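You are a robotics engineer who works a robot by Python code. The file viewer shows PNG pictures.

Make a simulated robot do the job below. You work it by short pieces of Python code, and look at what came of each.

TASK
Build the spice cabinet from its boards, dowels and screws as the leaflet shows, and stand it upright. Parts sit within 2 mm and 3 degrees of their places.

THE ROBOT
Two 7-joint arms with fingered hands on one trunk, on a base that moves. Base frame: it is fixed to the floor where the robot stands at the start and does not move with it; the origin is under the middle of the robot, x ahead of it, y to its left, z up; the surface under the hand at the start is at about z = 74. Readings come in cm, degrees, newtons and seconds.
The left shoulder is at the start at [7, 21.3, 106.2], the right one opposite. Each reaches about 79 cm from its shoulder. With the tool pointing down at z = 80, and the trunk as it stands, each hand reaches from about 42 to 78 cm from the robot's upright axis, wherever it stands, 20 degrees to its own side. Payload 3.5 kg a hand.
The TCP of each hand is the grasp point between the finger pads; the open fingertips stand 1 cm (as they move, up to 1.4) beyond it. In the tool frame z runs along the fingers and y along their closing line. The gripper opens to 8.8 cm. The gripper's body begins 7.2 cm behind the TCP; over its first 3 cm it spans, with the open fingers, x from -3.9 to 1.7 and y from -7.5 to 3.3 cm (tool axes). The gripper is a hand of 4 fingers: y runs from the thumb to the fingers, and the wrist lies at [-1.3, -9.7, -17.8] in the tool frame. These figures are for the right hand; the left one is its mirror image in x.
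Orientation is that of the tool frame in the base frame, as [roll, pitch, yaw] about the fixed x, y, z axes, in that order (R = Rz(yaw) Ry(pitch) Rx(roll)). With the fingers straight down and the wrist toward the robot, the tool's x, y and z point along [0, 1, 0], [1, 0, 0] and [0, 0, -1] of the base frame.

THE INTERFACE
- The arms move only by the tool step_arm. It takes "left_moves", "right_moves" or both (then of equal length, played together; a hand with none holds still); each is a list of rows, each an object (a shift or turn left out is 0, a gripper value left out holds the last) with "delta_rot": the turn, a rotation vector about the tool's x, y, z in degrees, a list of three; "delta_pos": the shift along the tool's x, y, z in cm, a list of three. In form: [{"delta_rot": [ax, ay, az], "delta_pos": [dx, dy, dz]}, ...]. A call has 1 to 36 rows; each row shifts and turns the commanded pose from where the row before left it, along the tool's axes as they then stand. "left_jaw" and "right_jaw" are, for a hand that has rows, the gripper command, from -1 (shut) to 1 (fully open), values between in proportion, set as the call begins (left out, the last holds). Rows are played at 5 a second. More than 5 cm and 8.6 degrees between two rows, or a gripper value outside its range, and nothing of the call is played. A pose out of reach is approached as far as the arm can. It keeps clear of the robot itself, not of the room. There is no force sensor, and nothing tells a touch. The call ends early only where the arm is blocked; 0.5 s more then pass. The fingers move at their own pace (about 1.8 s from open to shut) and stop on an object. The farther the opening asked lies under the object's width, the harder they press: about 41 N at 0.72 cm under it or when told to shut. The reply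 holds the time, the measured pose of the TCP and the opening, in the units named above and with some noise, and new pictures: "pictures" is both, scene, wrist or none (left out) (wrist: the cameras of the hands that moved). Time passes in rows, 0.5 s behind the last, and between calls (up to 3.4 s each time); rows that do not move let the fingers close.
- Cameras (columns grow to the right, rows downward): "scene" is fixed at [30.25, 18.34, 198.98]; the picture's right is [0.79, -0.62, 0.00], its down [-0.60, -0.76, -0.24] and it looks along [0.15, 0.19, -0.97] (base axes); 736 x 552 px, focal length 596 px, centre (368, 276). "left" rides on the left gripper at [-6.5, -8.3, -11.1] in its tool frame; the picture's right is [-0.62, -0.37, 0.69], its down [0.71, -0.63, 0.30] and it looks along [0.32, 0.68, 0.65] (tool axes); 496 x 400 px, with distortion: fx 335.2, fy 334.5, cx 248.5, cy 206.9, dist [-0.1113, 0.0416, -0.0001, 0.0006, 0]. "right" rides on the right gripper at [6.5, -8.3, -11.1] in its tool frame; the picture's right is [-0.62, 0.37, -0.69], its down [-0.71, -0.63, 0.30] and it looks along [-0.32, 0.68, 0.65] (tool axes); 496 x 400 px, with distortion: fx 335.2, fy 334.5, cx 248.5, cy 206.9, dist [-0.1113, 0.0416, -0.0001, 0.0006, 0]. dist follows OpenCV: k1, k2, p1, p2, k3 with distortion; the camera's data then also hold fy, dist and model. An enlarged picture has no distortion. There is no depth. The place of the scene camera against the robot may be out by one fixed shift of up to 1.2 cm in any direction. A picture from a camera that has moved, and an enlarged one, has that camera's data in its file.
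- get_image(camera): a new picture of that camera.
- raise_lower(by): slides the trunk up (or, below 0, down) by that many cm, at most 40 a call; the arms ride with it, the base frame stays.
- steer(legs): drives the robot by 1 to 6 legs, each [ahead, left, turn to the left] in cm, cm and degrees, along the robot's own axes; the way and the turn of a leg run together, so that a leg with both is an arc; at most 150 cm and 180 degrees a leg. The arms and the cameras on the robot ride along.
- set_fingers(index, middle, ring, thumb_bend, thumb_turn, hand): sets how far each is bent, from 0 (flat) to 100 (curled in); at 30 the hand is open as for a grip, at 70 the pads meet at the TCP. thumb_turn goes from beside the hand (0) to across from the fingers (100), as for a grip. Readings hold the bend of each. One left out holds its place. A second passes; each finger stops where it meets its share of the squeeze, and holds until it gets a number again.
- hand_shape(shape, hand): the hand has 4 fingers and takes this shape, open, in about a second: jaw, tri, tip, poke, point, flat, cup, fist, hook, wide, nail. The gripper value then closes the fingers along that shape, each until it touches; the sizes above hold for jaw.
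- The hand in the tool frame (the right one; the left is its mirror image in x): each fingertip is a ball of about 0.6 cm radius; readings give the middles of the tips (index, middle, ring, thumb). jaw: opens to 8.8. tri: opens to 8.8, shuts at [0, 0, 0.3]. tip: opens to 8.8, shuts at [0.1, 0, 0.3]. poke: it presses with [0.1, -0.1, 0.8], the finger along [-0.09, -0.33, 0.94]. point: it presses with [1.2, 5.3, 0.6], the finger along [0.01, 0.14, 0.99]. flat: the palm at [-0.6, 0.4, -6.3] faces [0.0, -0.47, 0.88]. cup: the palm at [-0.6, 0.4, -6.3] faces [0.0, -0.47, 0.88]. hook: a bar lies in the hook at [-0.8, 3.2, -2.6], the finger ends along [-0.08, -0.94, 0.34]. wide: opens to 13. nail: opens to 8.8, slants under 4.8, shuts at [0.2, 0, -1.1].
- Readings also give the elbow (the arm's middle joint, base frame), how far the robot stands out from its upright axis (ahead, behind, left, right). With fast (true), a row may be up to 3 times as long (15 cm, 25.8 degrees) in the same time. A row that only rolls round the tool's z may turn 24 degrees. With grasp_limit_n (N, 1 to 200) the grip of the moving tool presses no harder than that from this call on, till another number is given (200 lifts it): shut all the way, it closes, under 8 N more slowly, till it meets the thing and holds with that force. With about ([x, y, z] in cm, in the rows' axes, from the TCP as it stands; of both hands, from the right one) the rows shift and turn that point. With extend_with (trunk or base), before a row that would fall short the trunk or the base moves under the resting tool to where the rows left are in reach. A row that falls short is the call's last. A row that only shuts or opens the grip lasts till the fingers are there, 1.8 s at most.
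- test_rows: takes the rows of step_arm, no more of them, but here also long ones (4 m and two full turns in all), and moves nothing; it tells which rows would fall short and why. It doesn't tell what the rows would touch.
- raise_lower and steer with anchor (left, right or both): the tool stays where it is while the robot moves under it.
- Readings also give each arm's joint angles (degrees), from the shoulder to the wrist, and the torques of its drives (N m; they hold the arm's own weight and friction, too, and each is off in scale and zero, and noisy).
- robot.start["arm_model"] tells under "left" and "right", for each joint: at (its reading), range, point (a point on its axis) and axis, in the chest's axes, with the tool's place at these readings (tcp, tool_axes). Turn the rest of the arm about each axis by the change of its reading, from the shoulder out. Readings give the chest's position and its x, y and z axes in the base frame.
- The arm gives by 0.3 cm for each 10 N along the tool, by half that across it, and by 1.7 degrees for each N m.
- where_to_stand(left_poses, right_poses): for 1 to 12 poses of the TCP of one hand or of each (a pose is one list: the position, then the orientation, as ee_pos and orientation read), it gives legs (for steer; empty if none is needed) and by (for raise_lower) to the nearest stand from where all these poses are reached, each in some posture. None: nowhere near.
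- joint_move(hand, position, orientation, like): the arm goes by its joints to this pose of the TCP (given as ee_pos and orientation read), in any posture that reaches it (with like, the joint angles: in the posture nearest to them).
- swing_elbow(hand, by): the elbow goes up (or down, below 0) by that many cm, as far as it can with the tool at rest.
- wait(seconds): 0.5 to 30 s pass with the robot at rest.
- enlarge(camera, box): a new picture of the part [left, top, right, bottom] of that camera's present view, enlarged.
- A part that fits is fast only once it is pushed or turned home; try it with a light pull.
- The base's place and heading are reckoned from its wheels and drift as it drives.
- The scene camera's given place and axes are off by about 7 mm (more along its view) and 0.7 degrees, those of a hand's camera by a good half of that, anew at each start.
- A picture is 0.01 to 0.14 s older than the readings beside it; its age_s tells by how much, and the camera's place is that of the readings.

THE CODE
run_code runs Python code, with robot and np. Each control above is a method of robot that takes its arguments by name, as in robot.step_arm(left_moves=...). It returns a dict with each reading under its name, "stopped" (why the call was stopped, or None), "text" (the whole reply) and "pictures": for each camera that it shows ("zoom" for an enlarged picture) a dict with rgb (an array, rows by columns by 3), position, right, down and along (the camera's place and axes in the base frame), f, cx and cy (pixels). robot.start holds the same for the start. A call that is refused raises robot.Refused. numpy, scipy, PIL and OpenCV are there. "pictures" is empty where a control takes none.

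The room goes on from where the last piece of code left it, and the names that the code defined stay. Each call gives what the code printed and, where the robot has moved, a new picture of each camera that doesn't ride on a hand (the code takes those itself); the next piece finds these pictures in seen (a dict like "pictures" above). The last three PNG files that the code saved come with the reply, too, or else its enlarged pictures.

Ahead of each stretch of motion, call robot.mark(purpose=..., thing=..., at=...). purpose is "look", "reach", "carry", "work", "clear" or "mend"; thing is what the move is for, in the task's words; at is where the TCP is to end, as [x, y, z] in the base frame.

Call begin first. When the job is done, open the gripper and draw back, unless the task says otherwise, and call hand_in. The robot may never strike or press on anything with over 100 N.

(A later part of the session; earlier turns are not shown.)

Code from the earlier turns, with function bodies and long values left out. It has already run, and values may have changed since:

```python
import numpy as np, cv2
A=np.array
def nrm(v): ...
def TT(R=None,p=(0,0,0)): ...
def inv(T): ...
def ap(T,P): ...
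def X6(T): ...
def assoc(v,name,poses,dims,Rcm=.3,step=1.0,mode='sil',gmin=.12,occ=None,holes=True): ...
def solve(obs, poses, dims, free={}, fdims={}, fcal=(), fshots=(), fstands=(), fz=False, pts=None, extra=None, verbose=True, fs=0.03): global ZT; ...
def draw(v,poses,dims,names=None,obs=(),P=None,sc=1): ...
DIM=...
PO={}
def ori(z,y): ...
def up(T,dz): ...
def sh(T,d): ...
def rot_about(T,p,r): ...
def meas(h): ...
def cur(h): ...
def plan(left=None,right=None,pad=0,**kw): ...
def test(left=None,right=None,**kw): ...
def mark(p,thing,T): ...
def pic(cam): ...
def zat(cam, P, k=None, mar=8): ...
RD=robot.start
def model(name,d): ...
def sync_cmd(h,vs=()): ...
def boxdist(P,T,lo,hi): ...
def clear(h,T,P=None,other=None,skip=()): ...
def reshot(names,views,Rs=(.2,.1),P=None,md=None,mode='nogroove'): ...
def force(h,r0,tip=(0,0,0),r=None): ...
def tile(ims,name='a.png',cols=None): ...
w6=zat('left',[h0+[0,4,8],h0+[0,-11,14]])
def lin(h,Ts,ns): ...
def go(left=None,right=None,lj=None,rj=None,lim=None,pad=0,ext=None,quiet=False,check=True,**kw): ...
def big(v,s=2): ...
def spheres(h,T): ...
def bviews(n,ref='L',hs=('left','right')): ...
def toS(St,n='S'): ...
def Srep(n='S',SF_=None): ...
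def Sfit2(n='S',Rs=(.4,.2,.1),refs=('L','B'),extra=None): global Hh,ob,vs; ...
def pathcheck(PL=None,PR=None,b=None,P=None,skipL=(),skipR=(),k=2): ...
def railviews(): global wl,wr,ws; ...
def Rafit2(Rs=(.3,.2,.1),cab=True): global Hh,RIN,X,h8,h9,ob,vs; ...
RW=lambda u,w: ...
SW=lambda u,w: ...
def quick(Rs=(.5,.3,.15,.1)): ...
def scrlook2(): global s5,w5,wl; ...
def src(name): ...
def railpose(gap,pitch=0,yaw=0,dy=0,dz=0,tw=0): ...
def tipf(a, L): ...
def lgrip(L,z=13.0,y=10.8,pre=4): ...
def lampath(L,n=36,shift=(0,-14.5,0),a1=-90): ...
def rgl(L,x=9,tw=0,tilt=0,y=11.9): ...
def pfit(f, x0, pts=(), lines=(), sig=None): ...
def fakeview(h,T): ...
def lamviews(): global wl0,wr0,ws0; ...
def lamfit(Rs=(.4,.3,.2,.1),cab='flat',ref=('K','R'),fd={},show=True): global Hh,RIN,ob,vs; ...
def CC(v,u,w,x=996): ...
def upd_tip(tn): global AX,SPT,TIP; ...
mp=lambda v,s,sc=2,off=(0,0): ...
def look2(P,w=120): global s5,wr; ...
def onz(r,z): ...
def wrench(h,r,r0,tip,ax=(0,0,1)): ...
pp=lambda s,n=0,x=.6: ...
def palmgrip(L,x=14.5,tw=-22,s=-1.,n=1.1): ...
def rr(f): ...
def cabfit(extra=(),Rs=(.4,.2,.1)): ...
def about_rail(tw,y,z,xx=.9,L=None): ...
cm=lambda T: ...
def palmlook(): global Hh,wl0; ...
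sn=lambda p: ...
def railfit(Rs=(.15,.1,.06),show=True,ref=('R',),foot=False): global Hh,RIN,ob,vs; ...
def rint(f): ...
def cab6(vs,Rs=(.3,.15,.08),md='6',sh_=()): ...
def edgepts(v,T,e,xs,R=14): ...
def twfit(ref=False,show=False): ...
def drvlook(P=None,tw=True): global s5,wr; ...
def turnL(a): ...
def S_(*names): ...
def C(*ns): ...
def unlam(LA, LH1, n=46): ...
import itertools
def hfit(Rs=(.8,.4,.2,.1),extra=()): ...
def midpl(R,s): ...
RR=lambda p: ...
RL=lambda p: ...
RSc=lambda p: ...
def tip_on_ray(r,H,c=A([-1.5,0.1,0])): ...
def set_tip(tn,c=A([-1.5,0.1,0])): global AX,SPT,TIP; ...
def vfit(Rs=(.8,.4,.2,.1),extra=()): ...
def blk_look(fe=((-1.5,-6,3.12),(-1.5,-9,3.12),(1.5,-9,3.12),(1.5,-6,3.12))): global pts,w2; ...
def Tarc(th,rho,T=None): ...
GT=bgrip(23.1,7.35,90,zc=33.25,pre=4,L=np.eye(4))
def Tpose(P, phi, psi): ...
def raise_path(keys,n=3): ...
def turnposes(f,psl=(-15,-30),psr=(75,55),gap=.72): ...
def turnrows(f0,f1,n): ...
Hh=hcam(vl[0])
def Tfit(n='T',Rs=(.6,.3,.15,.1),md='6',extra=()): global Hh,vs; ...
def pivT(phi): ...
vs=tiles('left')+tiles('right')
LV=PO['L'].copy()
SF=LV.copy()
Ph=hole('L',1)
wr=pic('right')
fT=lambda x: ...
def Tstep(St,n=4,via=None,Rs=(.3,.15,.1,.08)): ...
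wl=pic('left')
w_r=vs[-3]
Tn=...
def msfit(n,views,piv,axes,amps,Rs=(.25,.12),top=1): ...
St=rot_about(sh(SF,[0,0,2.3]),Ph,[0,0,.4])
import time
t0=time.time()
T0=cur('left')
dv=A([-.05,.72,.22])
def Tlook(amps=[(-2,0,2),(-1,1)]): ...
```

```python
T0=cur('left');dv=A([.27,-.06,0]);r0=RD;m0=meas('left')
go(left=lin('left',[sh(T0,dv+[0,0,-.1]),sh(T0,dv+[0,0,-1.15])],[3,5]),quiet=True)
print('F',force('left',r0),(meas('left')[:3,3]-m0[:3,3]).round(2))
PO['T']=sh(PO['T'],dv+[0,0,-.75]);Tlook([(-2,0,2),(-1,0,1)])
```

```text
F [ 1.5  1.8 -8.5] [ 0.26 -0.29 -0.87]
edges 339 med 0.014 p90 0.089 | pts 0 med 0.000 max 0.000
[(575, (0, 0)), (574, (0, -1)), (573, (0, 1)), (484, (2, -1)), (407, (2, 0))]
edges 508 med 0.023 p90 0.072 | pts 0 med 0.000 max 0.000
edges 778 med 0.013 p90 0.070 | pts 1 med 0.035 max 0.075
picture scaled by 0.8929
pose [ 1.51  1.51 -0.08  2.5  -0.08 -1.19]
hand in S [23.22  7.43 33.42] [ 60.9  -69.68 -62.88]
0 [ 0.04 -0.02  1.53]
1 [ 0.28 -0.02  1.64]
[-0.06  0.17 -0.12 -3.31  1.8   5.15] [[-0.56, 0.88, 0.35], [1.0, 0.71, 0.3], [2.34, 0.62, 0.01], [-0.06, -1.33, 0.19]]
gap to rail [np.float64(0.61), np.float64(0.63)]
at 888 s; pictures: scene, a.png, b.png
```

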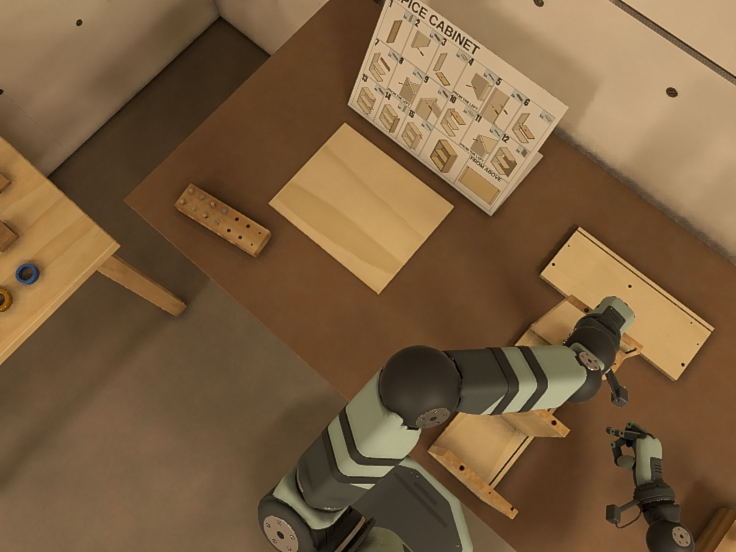

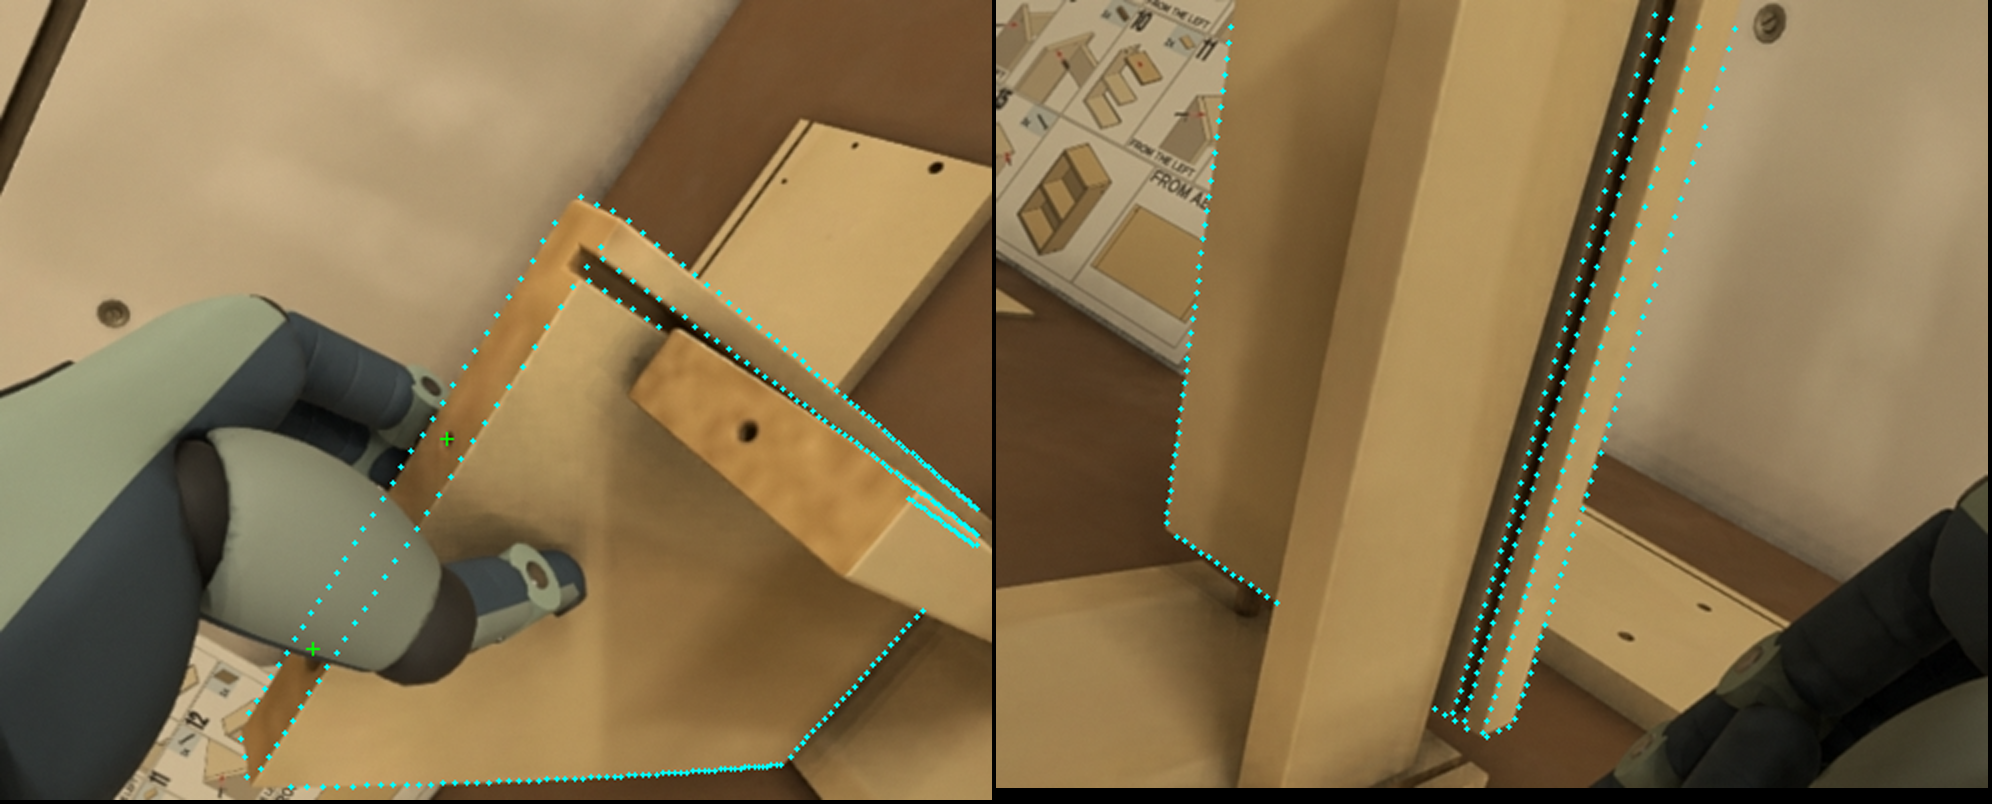

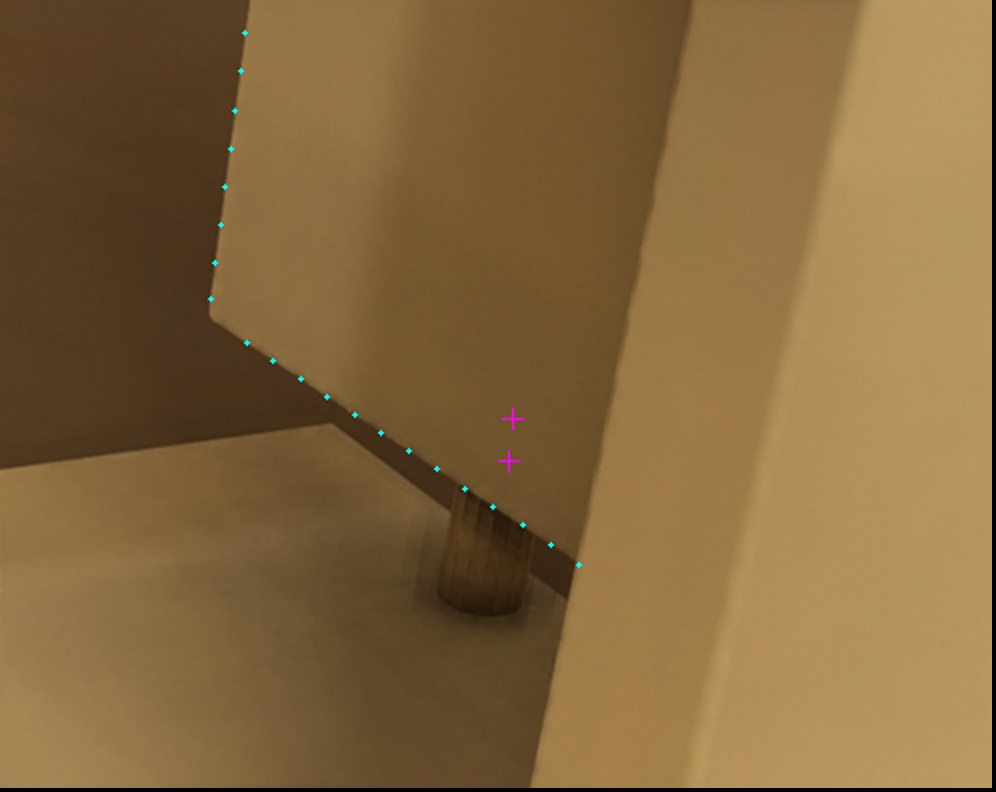

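```python
T1=toS(rot_about(up(SF,1.5),Ph,[0,0,-.3]),'T');T1[2,3]=cur('left')[2,3]
go(left=lin('left',[up(T1,-.2),up(T1,-1.7)],[3,5]),lim=34,lj=-1,quiet=True)
print('F',force('left',r0),(meas('left')[:3,3]-m0[:3,3]).round(2))
PO['T']=up(SF,1.0);Tlook([(-1,0,1),(0,)])
```

```text
F [  0.3   1.9 -21.7] [ 0.21 -0.96 -1.73]
edges 403 med 0.027 p90 0.055 | pts 0 med 0.000 max 0.000
[(716, (-1, 0)), (531, (1, 0)), (508, (0, 0))]
edges 512 med 0.021 p90 0.075 | pts 0 med 0.000 max 0.000
edges 987 med 0.012 p90 0.070 | pts 3 med 0.023 max 0.074
picture scaled by 0.8929
pose [ 0.93  1.46 -0.08  2.48  0.06  0.24]
hand in S [23.11  7.44 33.34] [ 58.29 -70.48 -61.67]
0 [ 0.04 -0.02  0.95]
1 [ 0.28 -0.02  0.93]
[-0.08  0.1  -0.01 -4.09  1.4   7.67] [[-0.37, 0.83, 0.29], [0.9, 0.68, 0.26], [2.29, 0.46, -0.1], [-0.13, -1.26, 0.21]]
gap to rail [np.float64(0.61), np.float64(0.59)]
at 890 s; pictures: scene, a.png, b.png
```

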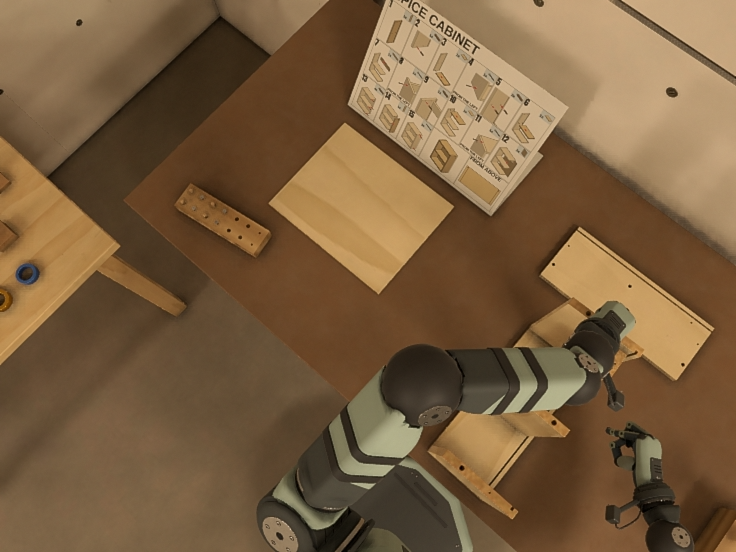

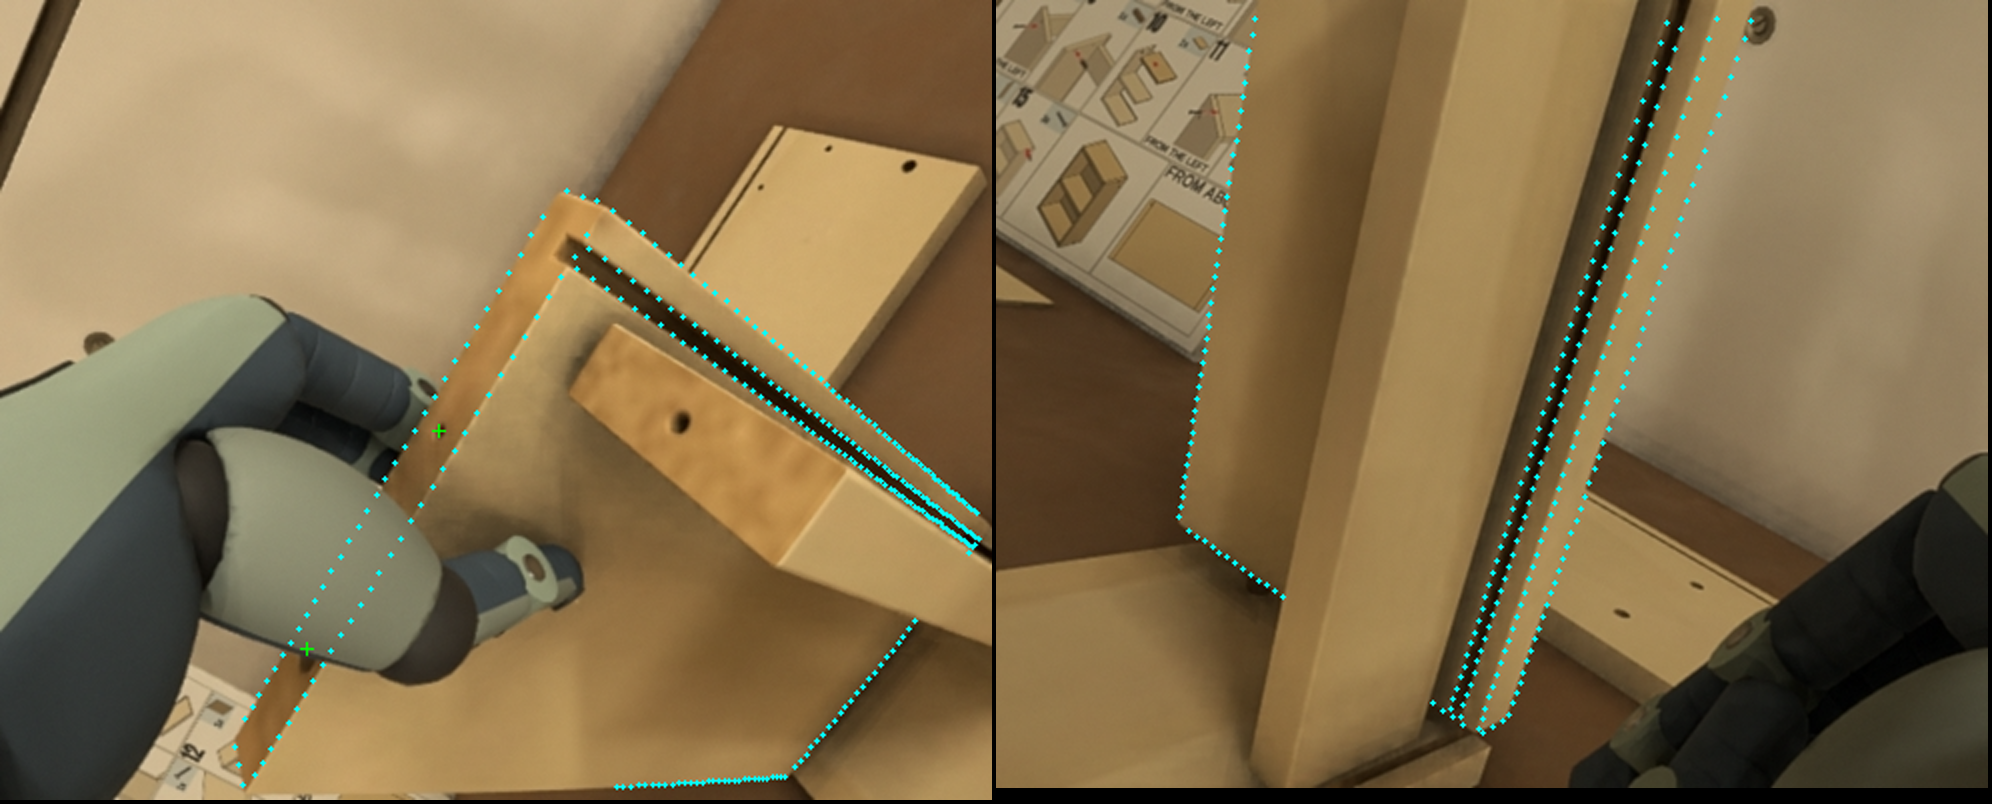

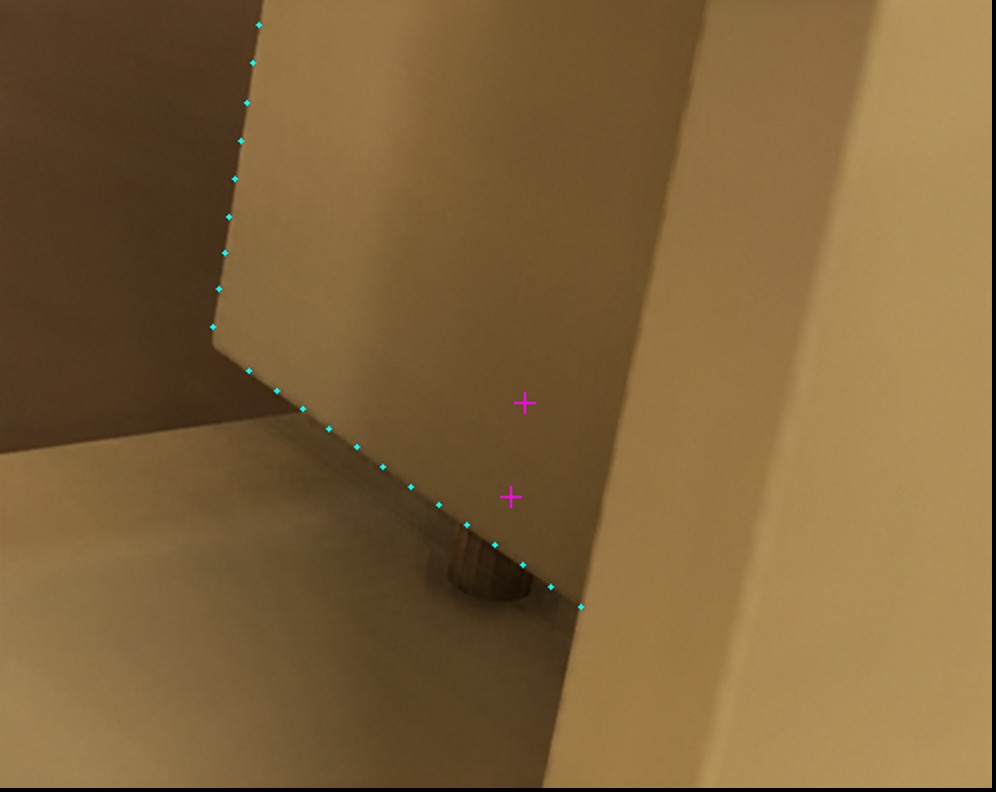

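```python
T0=cur('left');T1=rot_about(T0,(T0[:3,3]+Ph)/2,[0,0,-5]);T1=sh(T1,[-.05,.1,-.8])
go(left=lin('left',[T1],[6]),quiet=True)
print('F',force('left',r0),(meas('left')[:3,3]-m0[:3,3]).round(2))
PO['T']=rot_about(up(SF,.65),Ph,[0,0,1.2]);Tlook([(-1,0,1),(0,)])
```

```text
F [ -1.3   1.  -27.9] [ 0.01 -0.63 -2.04]
edges 384 med 0.021 p90 0.061 | pts 0 med 0.000 max 0.000
[(532, (0, 0)), (526, (-1, 0)), (425, (1, 0))]
edges 506 med 0.021 p90 0.071 | pts 0 med 0.000 max 0.000
edges 848 med 0.019 p90 0.075 | pts 2 med 0.008 max 0.044
picture scaled by 0.8929
pose [ 0.65  1.42 -0.08  2.39  0.2   0.35]
hand in S [22.93  7.23 33.28] [ 54.43 -72.11 -58.56]
0 [ 0.04 -0.04  0.74]
1 [ 0.26 -0.03  0.71]
[ 0.12  0.02  0.17 -4.58  1.22 12.32] [[-0.54, 1.05, 0.39], [0.9, 0.68, 0.23], [2.29, 0.37, -0.11], [-0.36, -1.17, 0.08]]
gap to rail [np.float64(0.59), np.float64(0.52)]
at 892 s; pictures: scene, a.png, b.png
```

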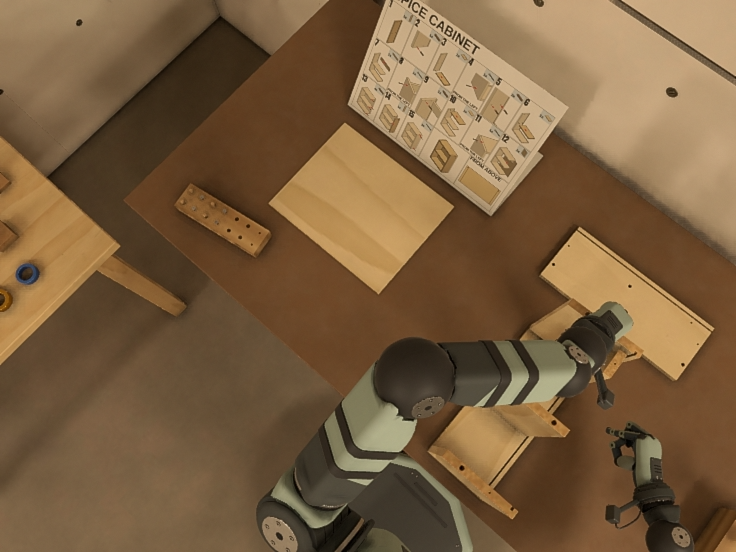

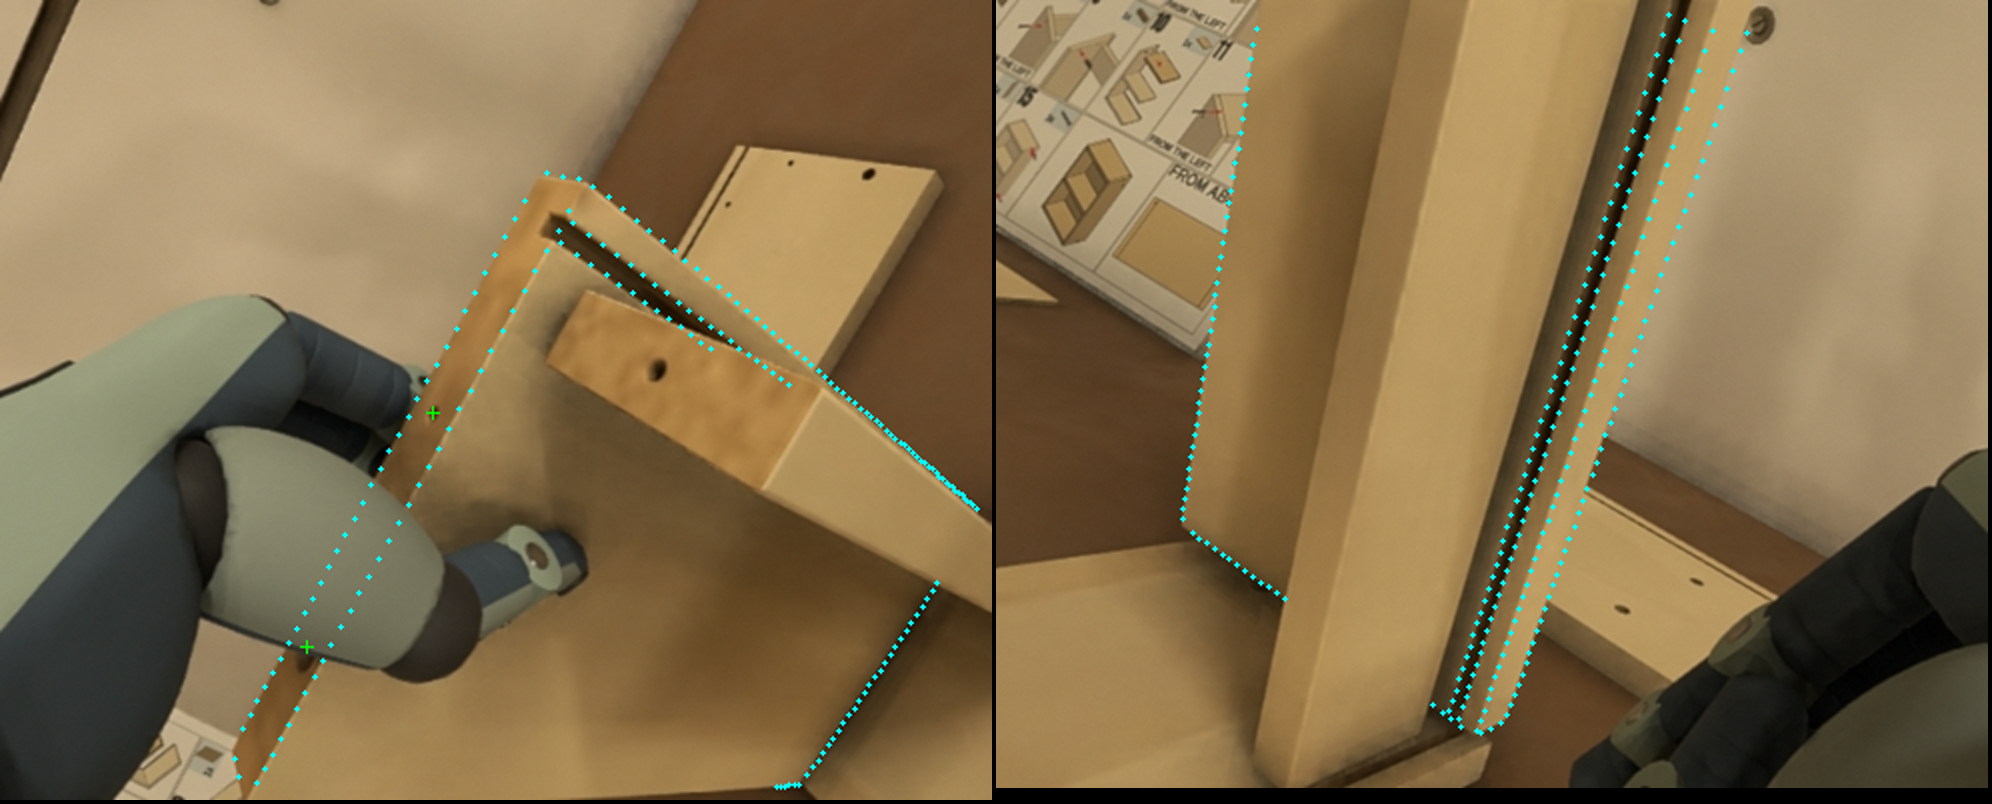

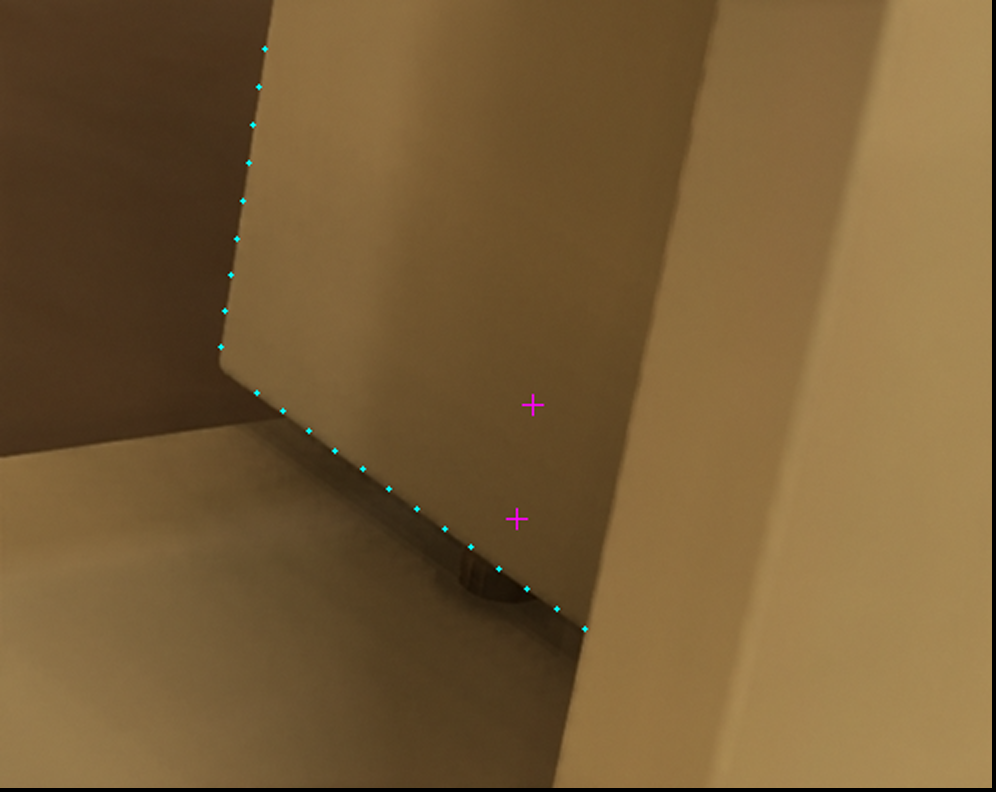

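```python
Tn=PO['T'].copy();sync_cmd('right',vs)
Rr=ori(nrm([.22,.8,-.55]),[.9,-.1,.2]);tipc_=A(RD['right_fingertips'][0])
def rpose(X,Y,gap): return TT(Rr,ap(Tn,[X,Y,34+.6+gap])-Rr@tipc_)
Tq=rpose(5,12.9,.5);print(Tq[:3,3],ap(inv(Tn),ap(Tq,RD['right_fingertips'])).round(1),(Rr@[-.09,-.33,.94]).round(2))
W=[sh(Tq,[-1.5,-7,1.5]),(sh(Tq,[.3,-3.5,.5]),12),(Tq,6)]
PR=A(plan(right=W)['right']);pathcheck(PR=PR,skipL=('T','Ra'));print([round(float(clear('right',T)),1) for T in PR]);test(right=PR)
c_,r_=spheres('right',Tq);print((boxdist(c_,Tn,model('T',DIM)['lo'],model('T',DIM)['hi'])-r_).round(1),ap(inv(Tq),c_).round(1).tolist())
```

```text
[ 73.02980048 -11.65921072  79.55879813] [[ 5.  12.9 35.1]
 [ 6.4 16.7 34.2]
 [ 5.6 17.9 33.8]
 [ 7.1 15.5 34.2]] [-0.1   0.74 -0.66]
margin L [36, 34, 34, 34, 34, 34]
margin R [38, 47, 60, 55, 51, 50]
world L [6, 6, 6, 6, 6, 6]
world R [4, 3, 3, 2, 0, -1]
pair [16, 16, 15, 13, 11, 10]
[6.5, 6.2, 6.0, 5.4, 4.8, 3.4, 1.8, 0.7, 0.1, -0.5, -0.8]
11 rows: every row is in reach
right fingertips at the last pose, as now bent (base frame): [[73.0, 1.2, 79.5], [72.9, -2.7, 80.8], [72.9, -4.0, 80.0], [72.7, -1.5, 81.6]]
[10.6  6.4  3.6  6.9  2.2  3.8  0.5  1. ] [[-1.3, -9.7, -17.8], [6.5, -8.3, -11.6], [-1.0, -2.5, -9.5], [-1.2, -6.0, -13.0], [-1.0, 1.5, -6.0], [-0.9, 4.8, -1.2], [-0.0, -4.8, -0.8], [0.0, -3.5, -5.0]]
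at 892 s; pictures: scene
```

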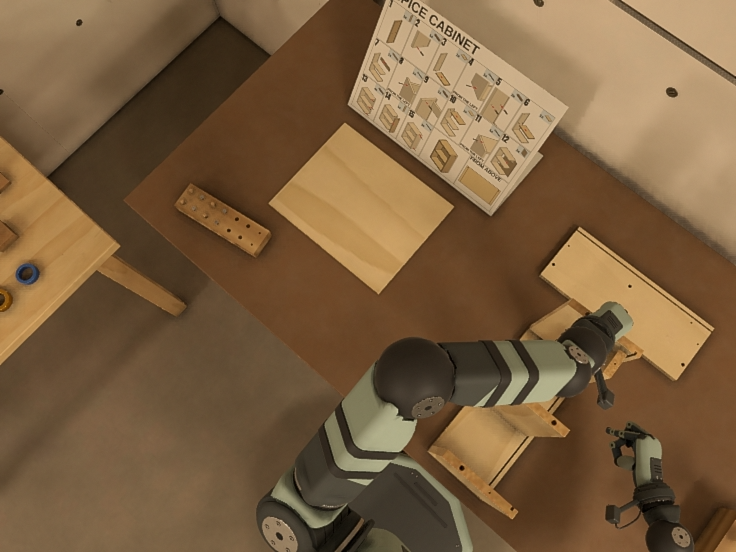

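```python
Rr=ori(nrm([-.08,.82,-.55]),[.9,.25,.25])
Tq=rpose(5,13.1,.45);print(ap(inv(Tn),ap(Tq,list(RD['right_fingertips'])+[[0,-2.2,-2],[0,-4,-3.5]])).round(1))
W=[sh(Tq,[-1.5,-7,1.5]),(sh(Tq,[.4,-3.5,.5]),12),(Tq,6)]
mark('work','square the top board on its dowel',sh(Tq,[-1,0,0]))
go(right=W)
def gaplook():
    global wr,w6
    wr=pic('right');c=ap(LV,[2,14,33]);w6=zat('right',c,k=4)
    tile([big(draw(wr,PO,DIM,['T','L'])),big(w6)],'a.png')
gaplook();print(RD['right_fingertips'][0]);rR0=RD
```

```text
[[ 5.  13.1 35. ]
 [ 6.4 16.9 35.6]
 [ 5.6 18.2 35.8]
 [ 7.2 15.9 35.1]
 [ 5.5 15.4 33.5]
 [ 5.9 17.1 31.9]]
right t 894 p [ 73.06 -11.59  79.49] dp [-0.02  0.14 -0.08] dr [ 0.32  0.04 -0.31] open 0.0 q [69, 23, 77, 54, -7, -27, -47] elb [ 42. -40.  99.]
[0.3, -0.28, 0.11]
at 894 s; pictures: scene, a.png
```

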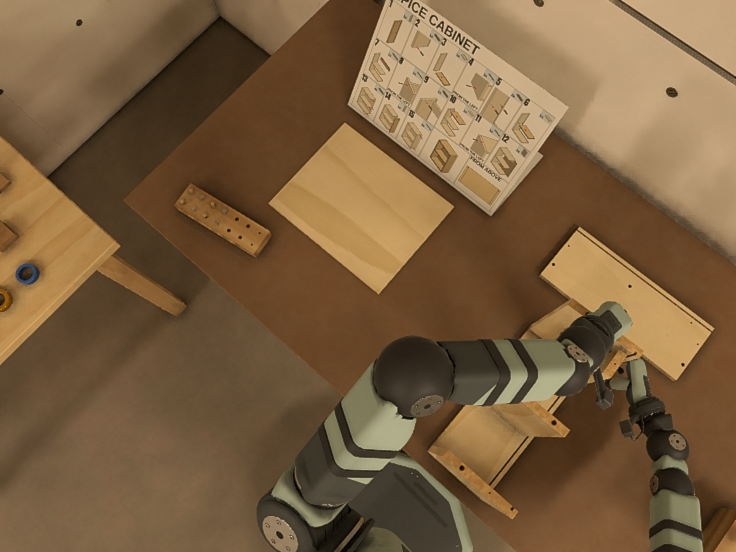

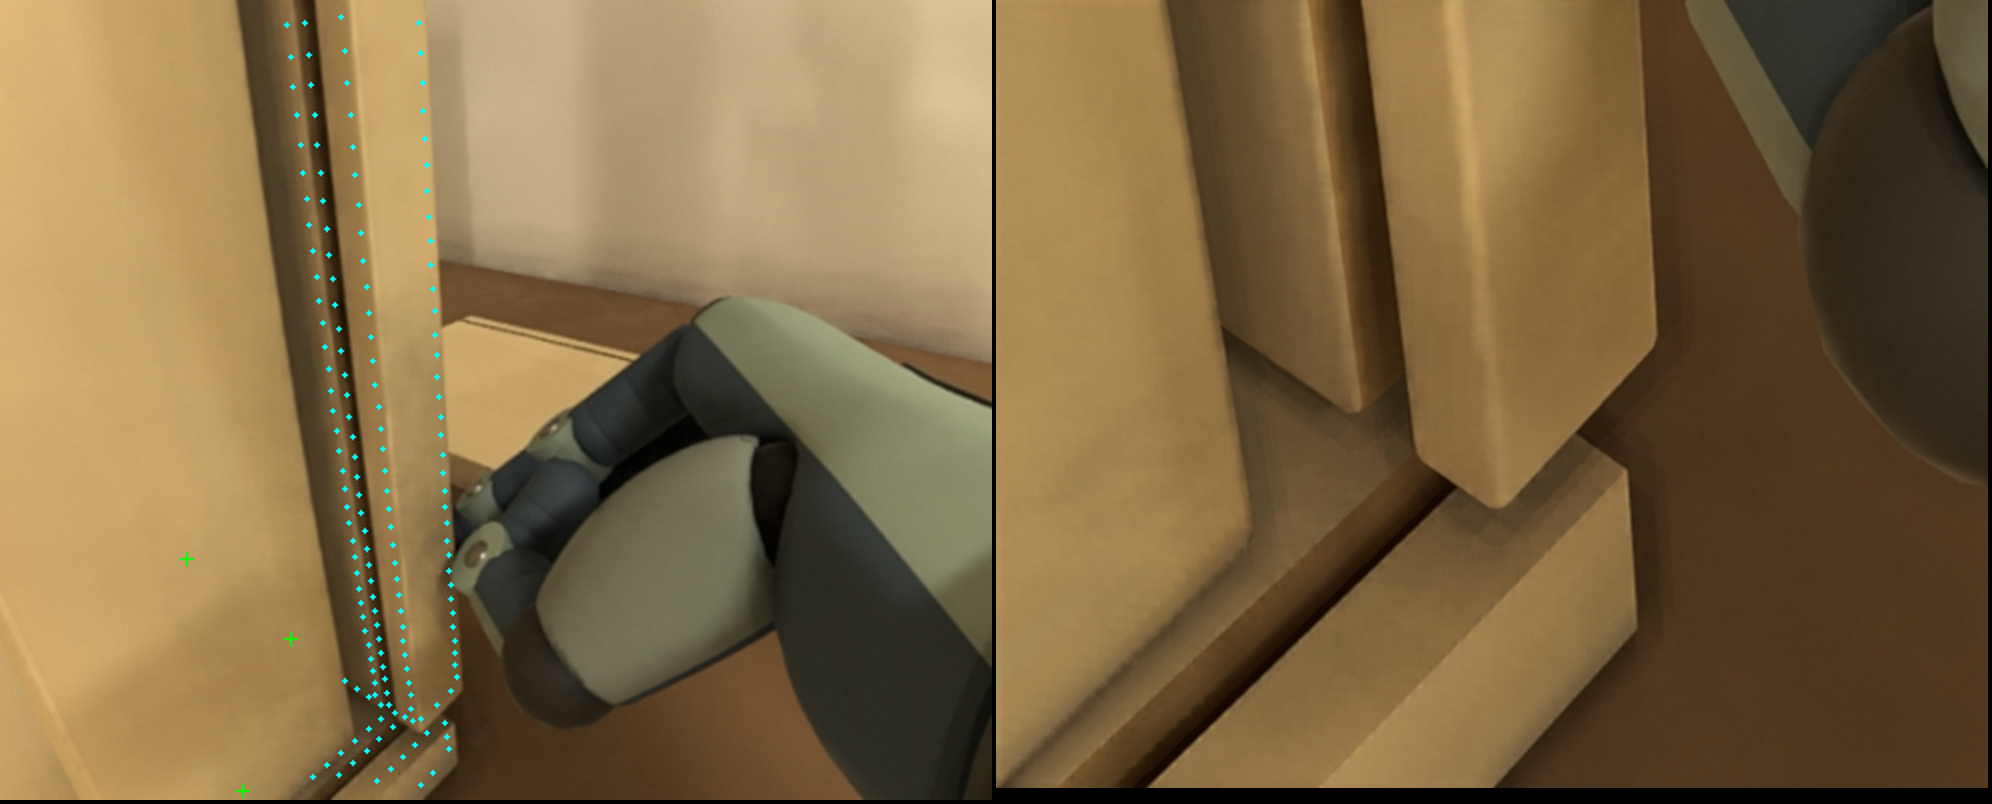

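```python
Tq=cur('right');go(right=lin('right',[sh(Tq,[-1.05,0,0])],[6]),quiet=True)
print(force('right',rR0),force('left',r0),RD['right_fingertips'][0]);gaplook()
```

```text
[ 0.2  0.2 -0.3] [ -2.    1.3 -24.2] [0.29, 0.04, 0.26]
at 897 s; pictures: scene, a.png
```

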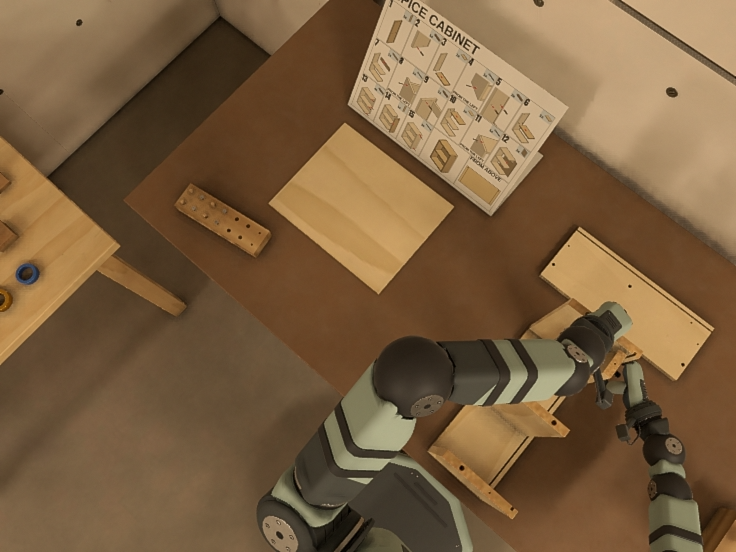

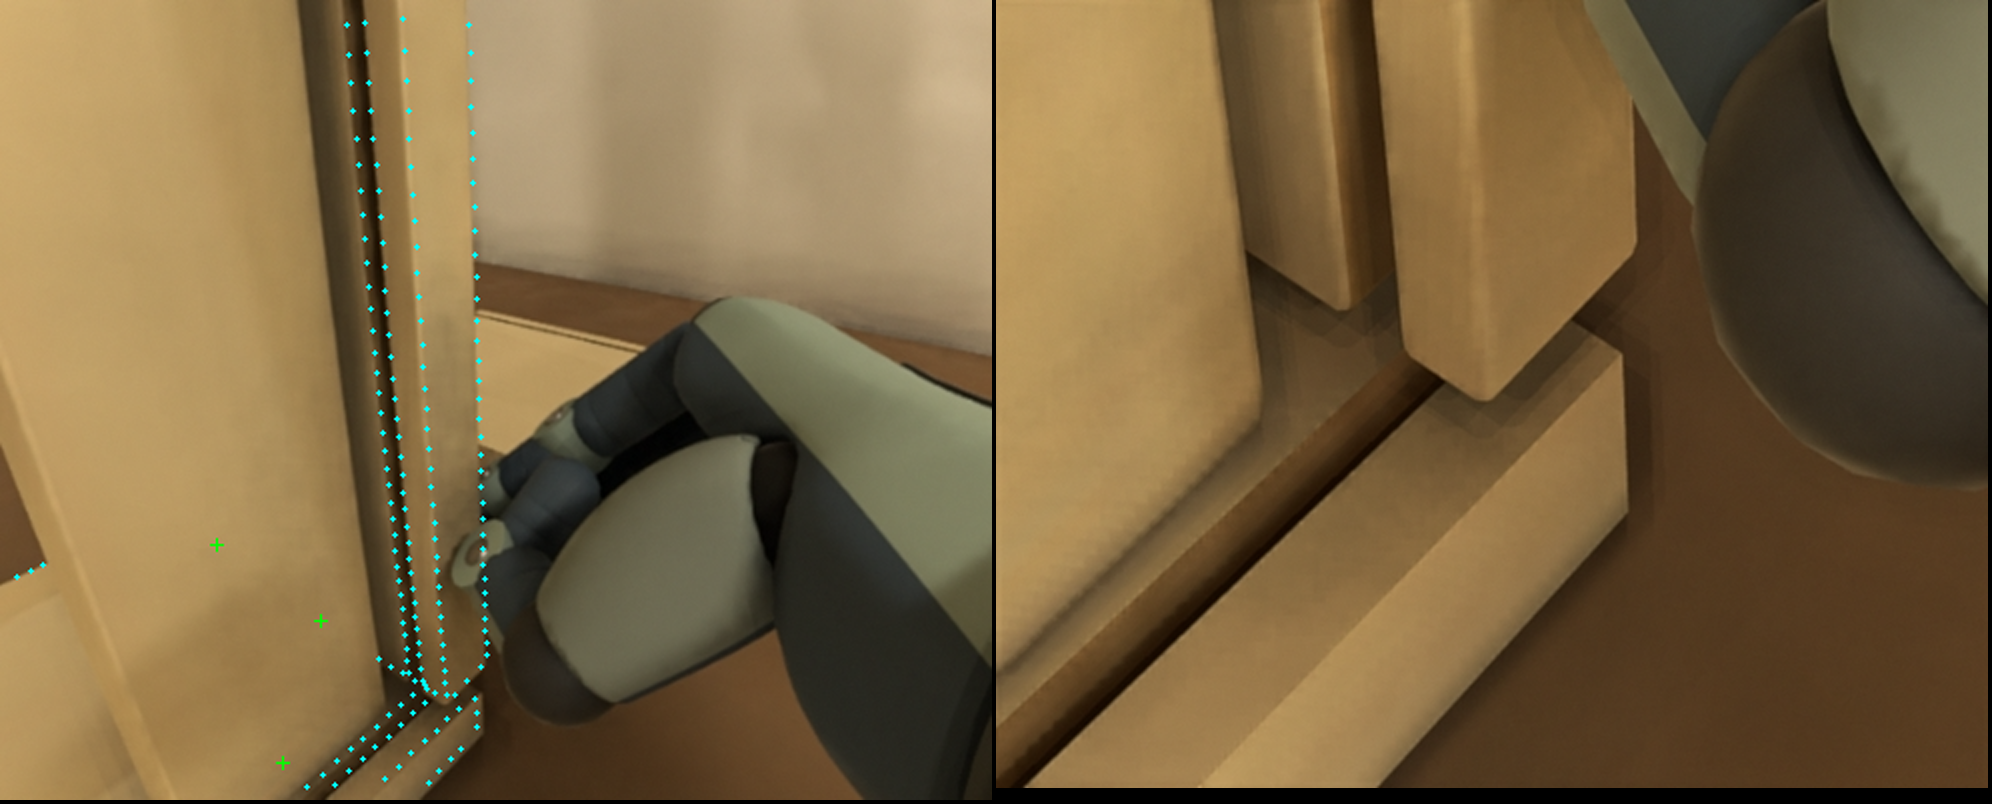

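```python
go(right=lin('right',[sh(cur('right'),[-.2,0,0])],[3]),quiet=True)
print(force('right',rR0),force('left',r0),RD['right_fingertips'][0]);gaplook()
```

```text
[-2.1 -0.7  0.3] [ -1.9   1.4 -24.2] [0.29, 0.04, 0.26]
at 898 s; pictures: scene, a.png
```

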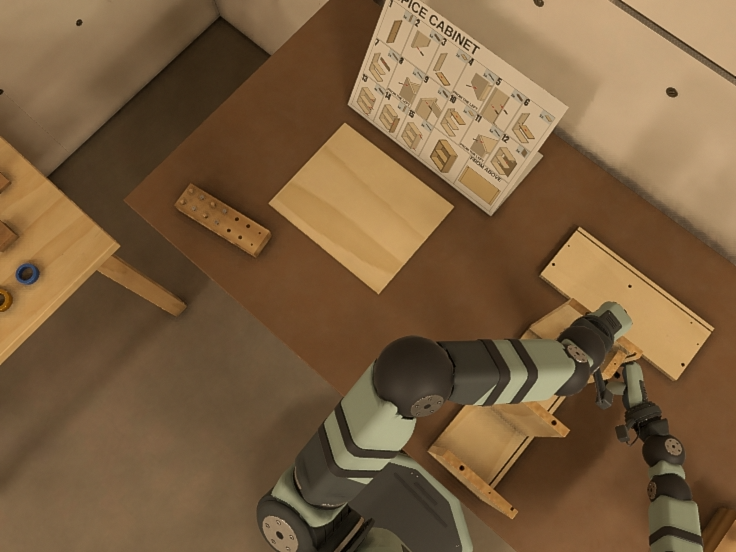

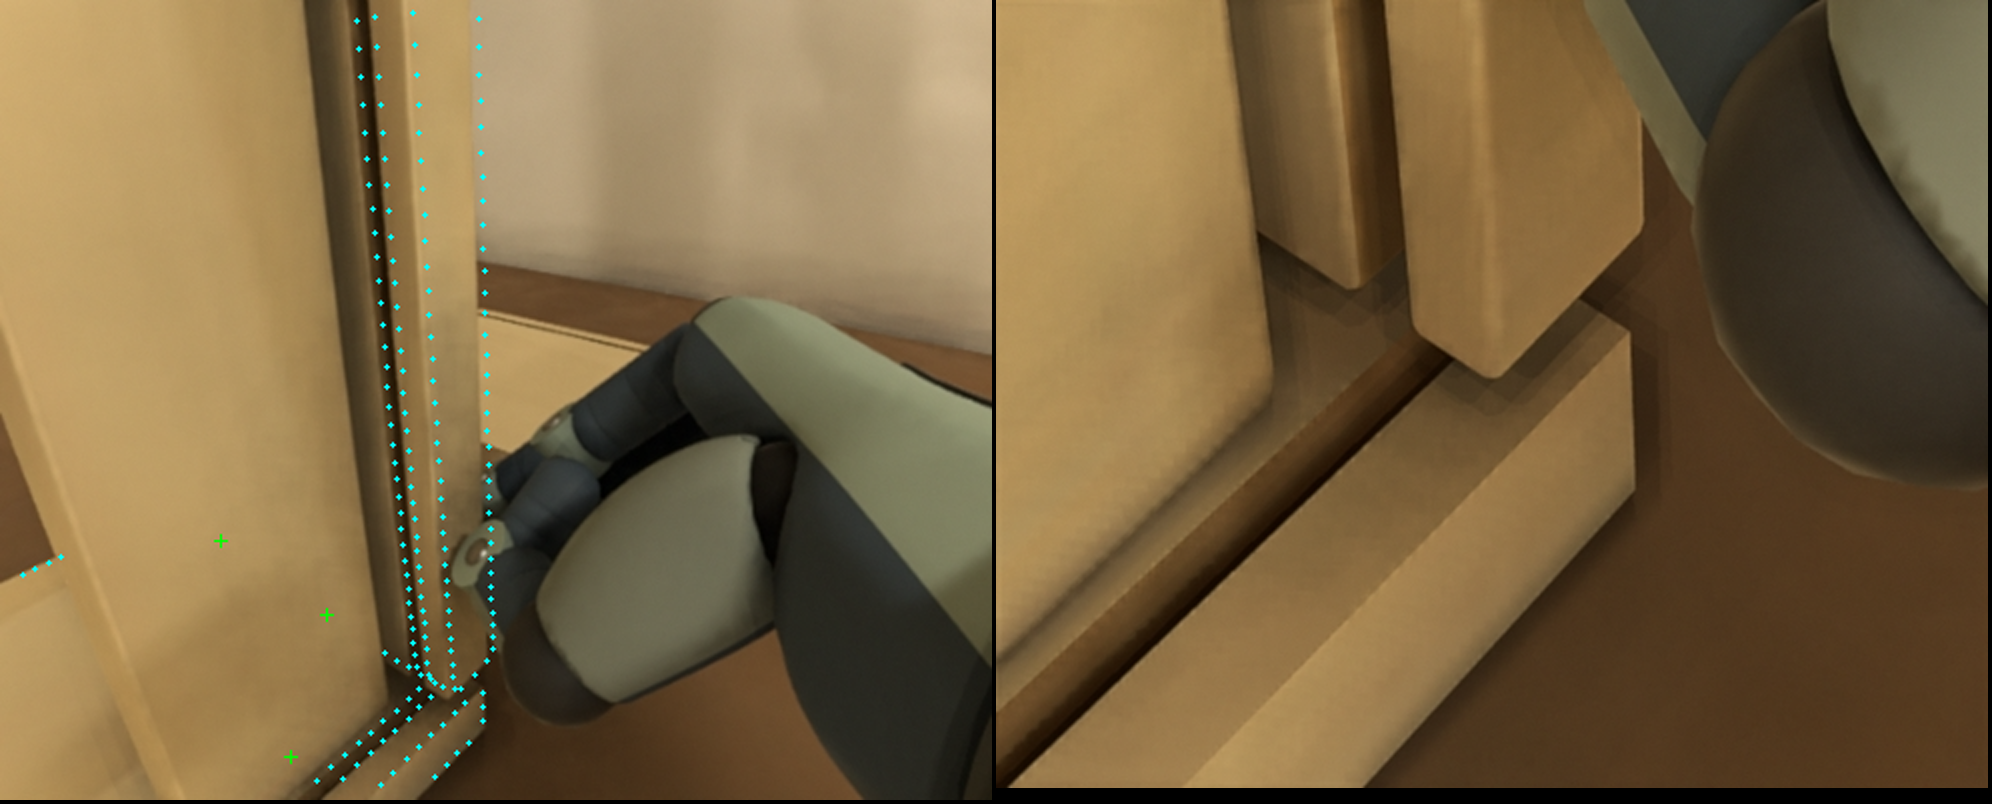

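```python
go(right=lin('right',[sh(cur('right'),[-.32,0,0])],[3]),quiet=True)
print(force('right',rR0),force('left',r0),RD['right_fingertips'][0]);gaplook()
```

```text
[-4.1 -1.   0.8] [ -1.7   1.3 -24.2] [0.23, 0.19, 0.3]
at 899 s; pictures: scene, a.png
```

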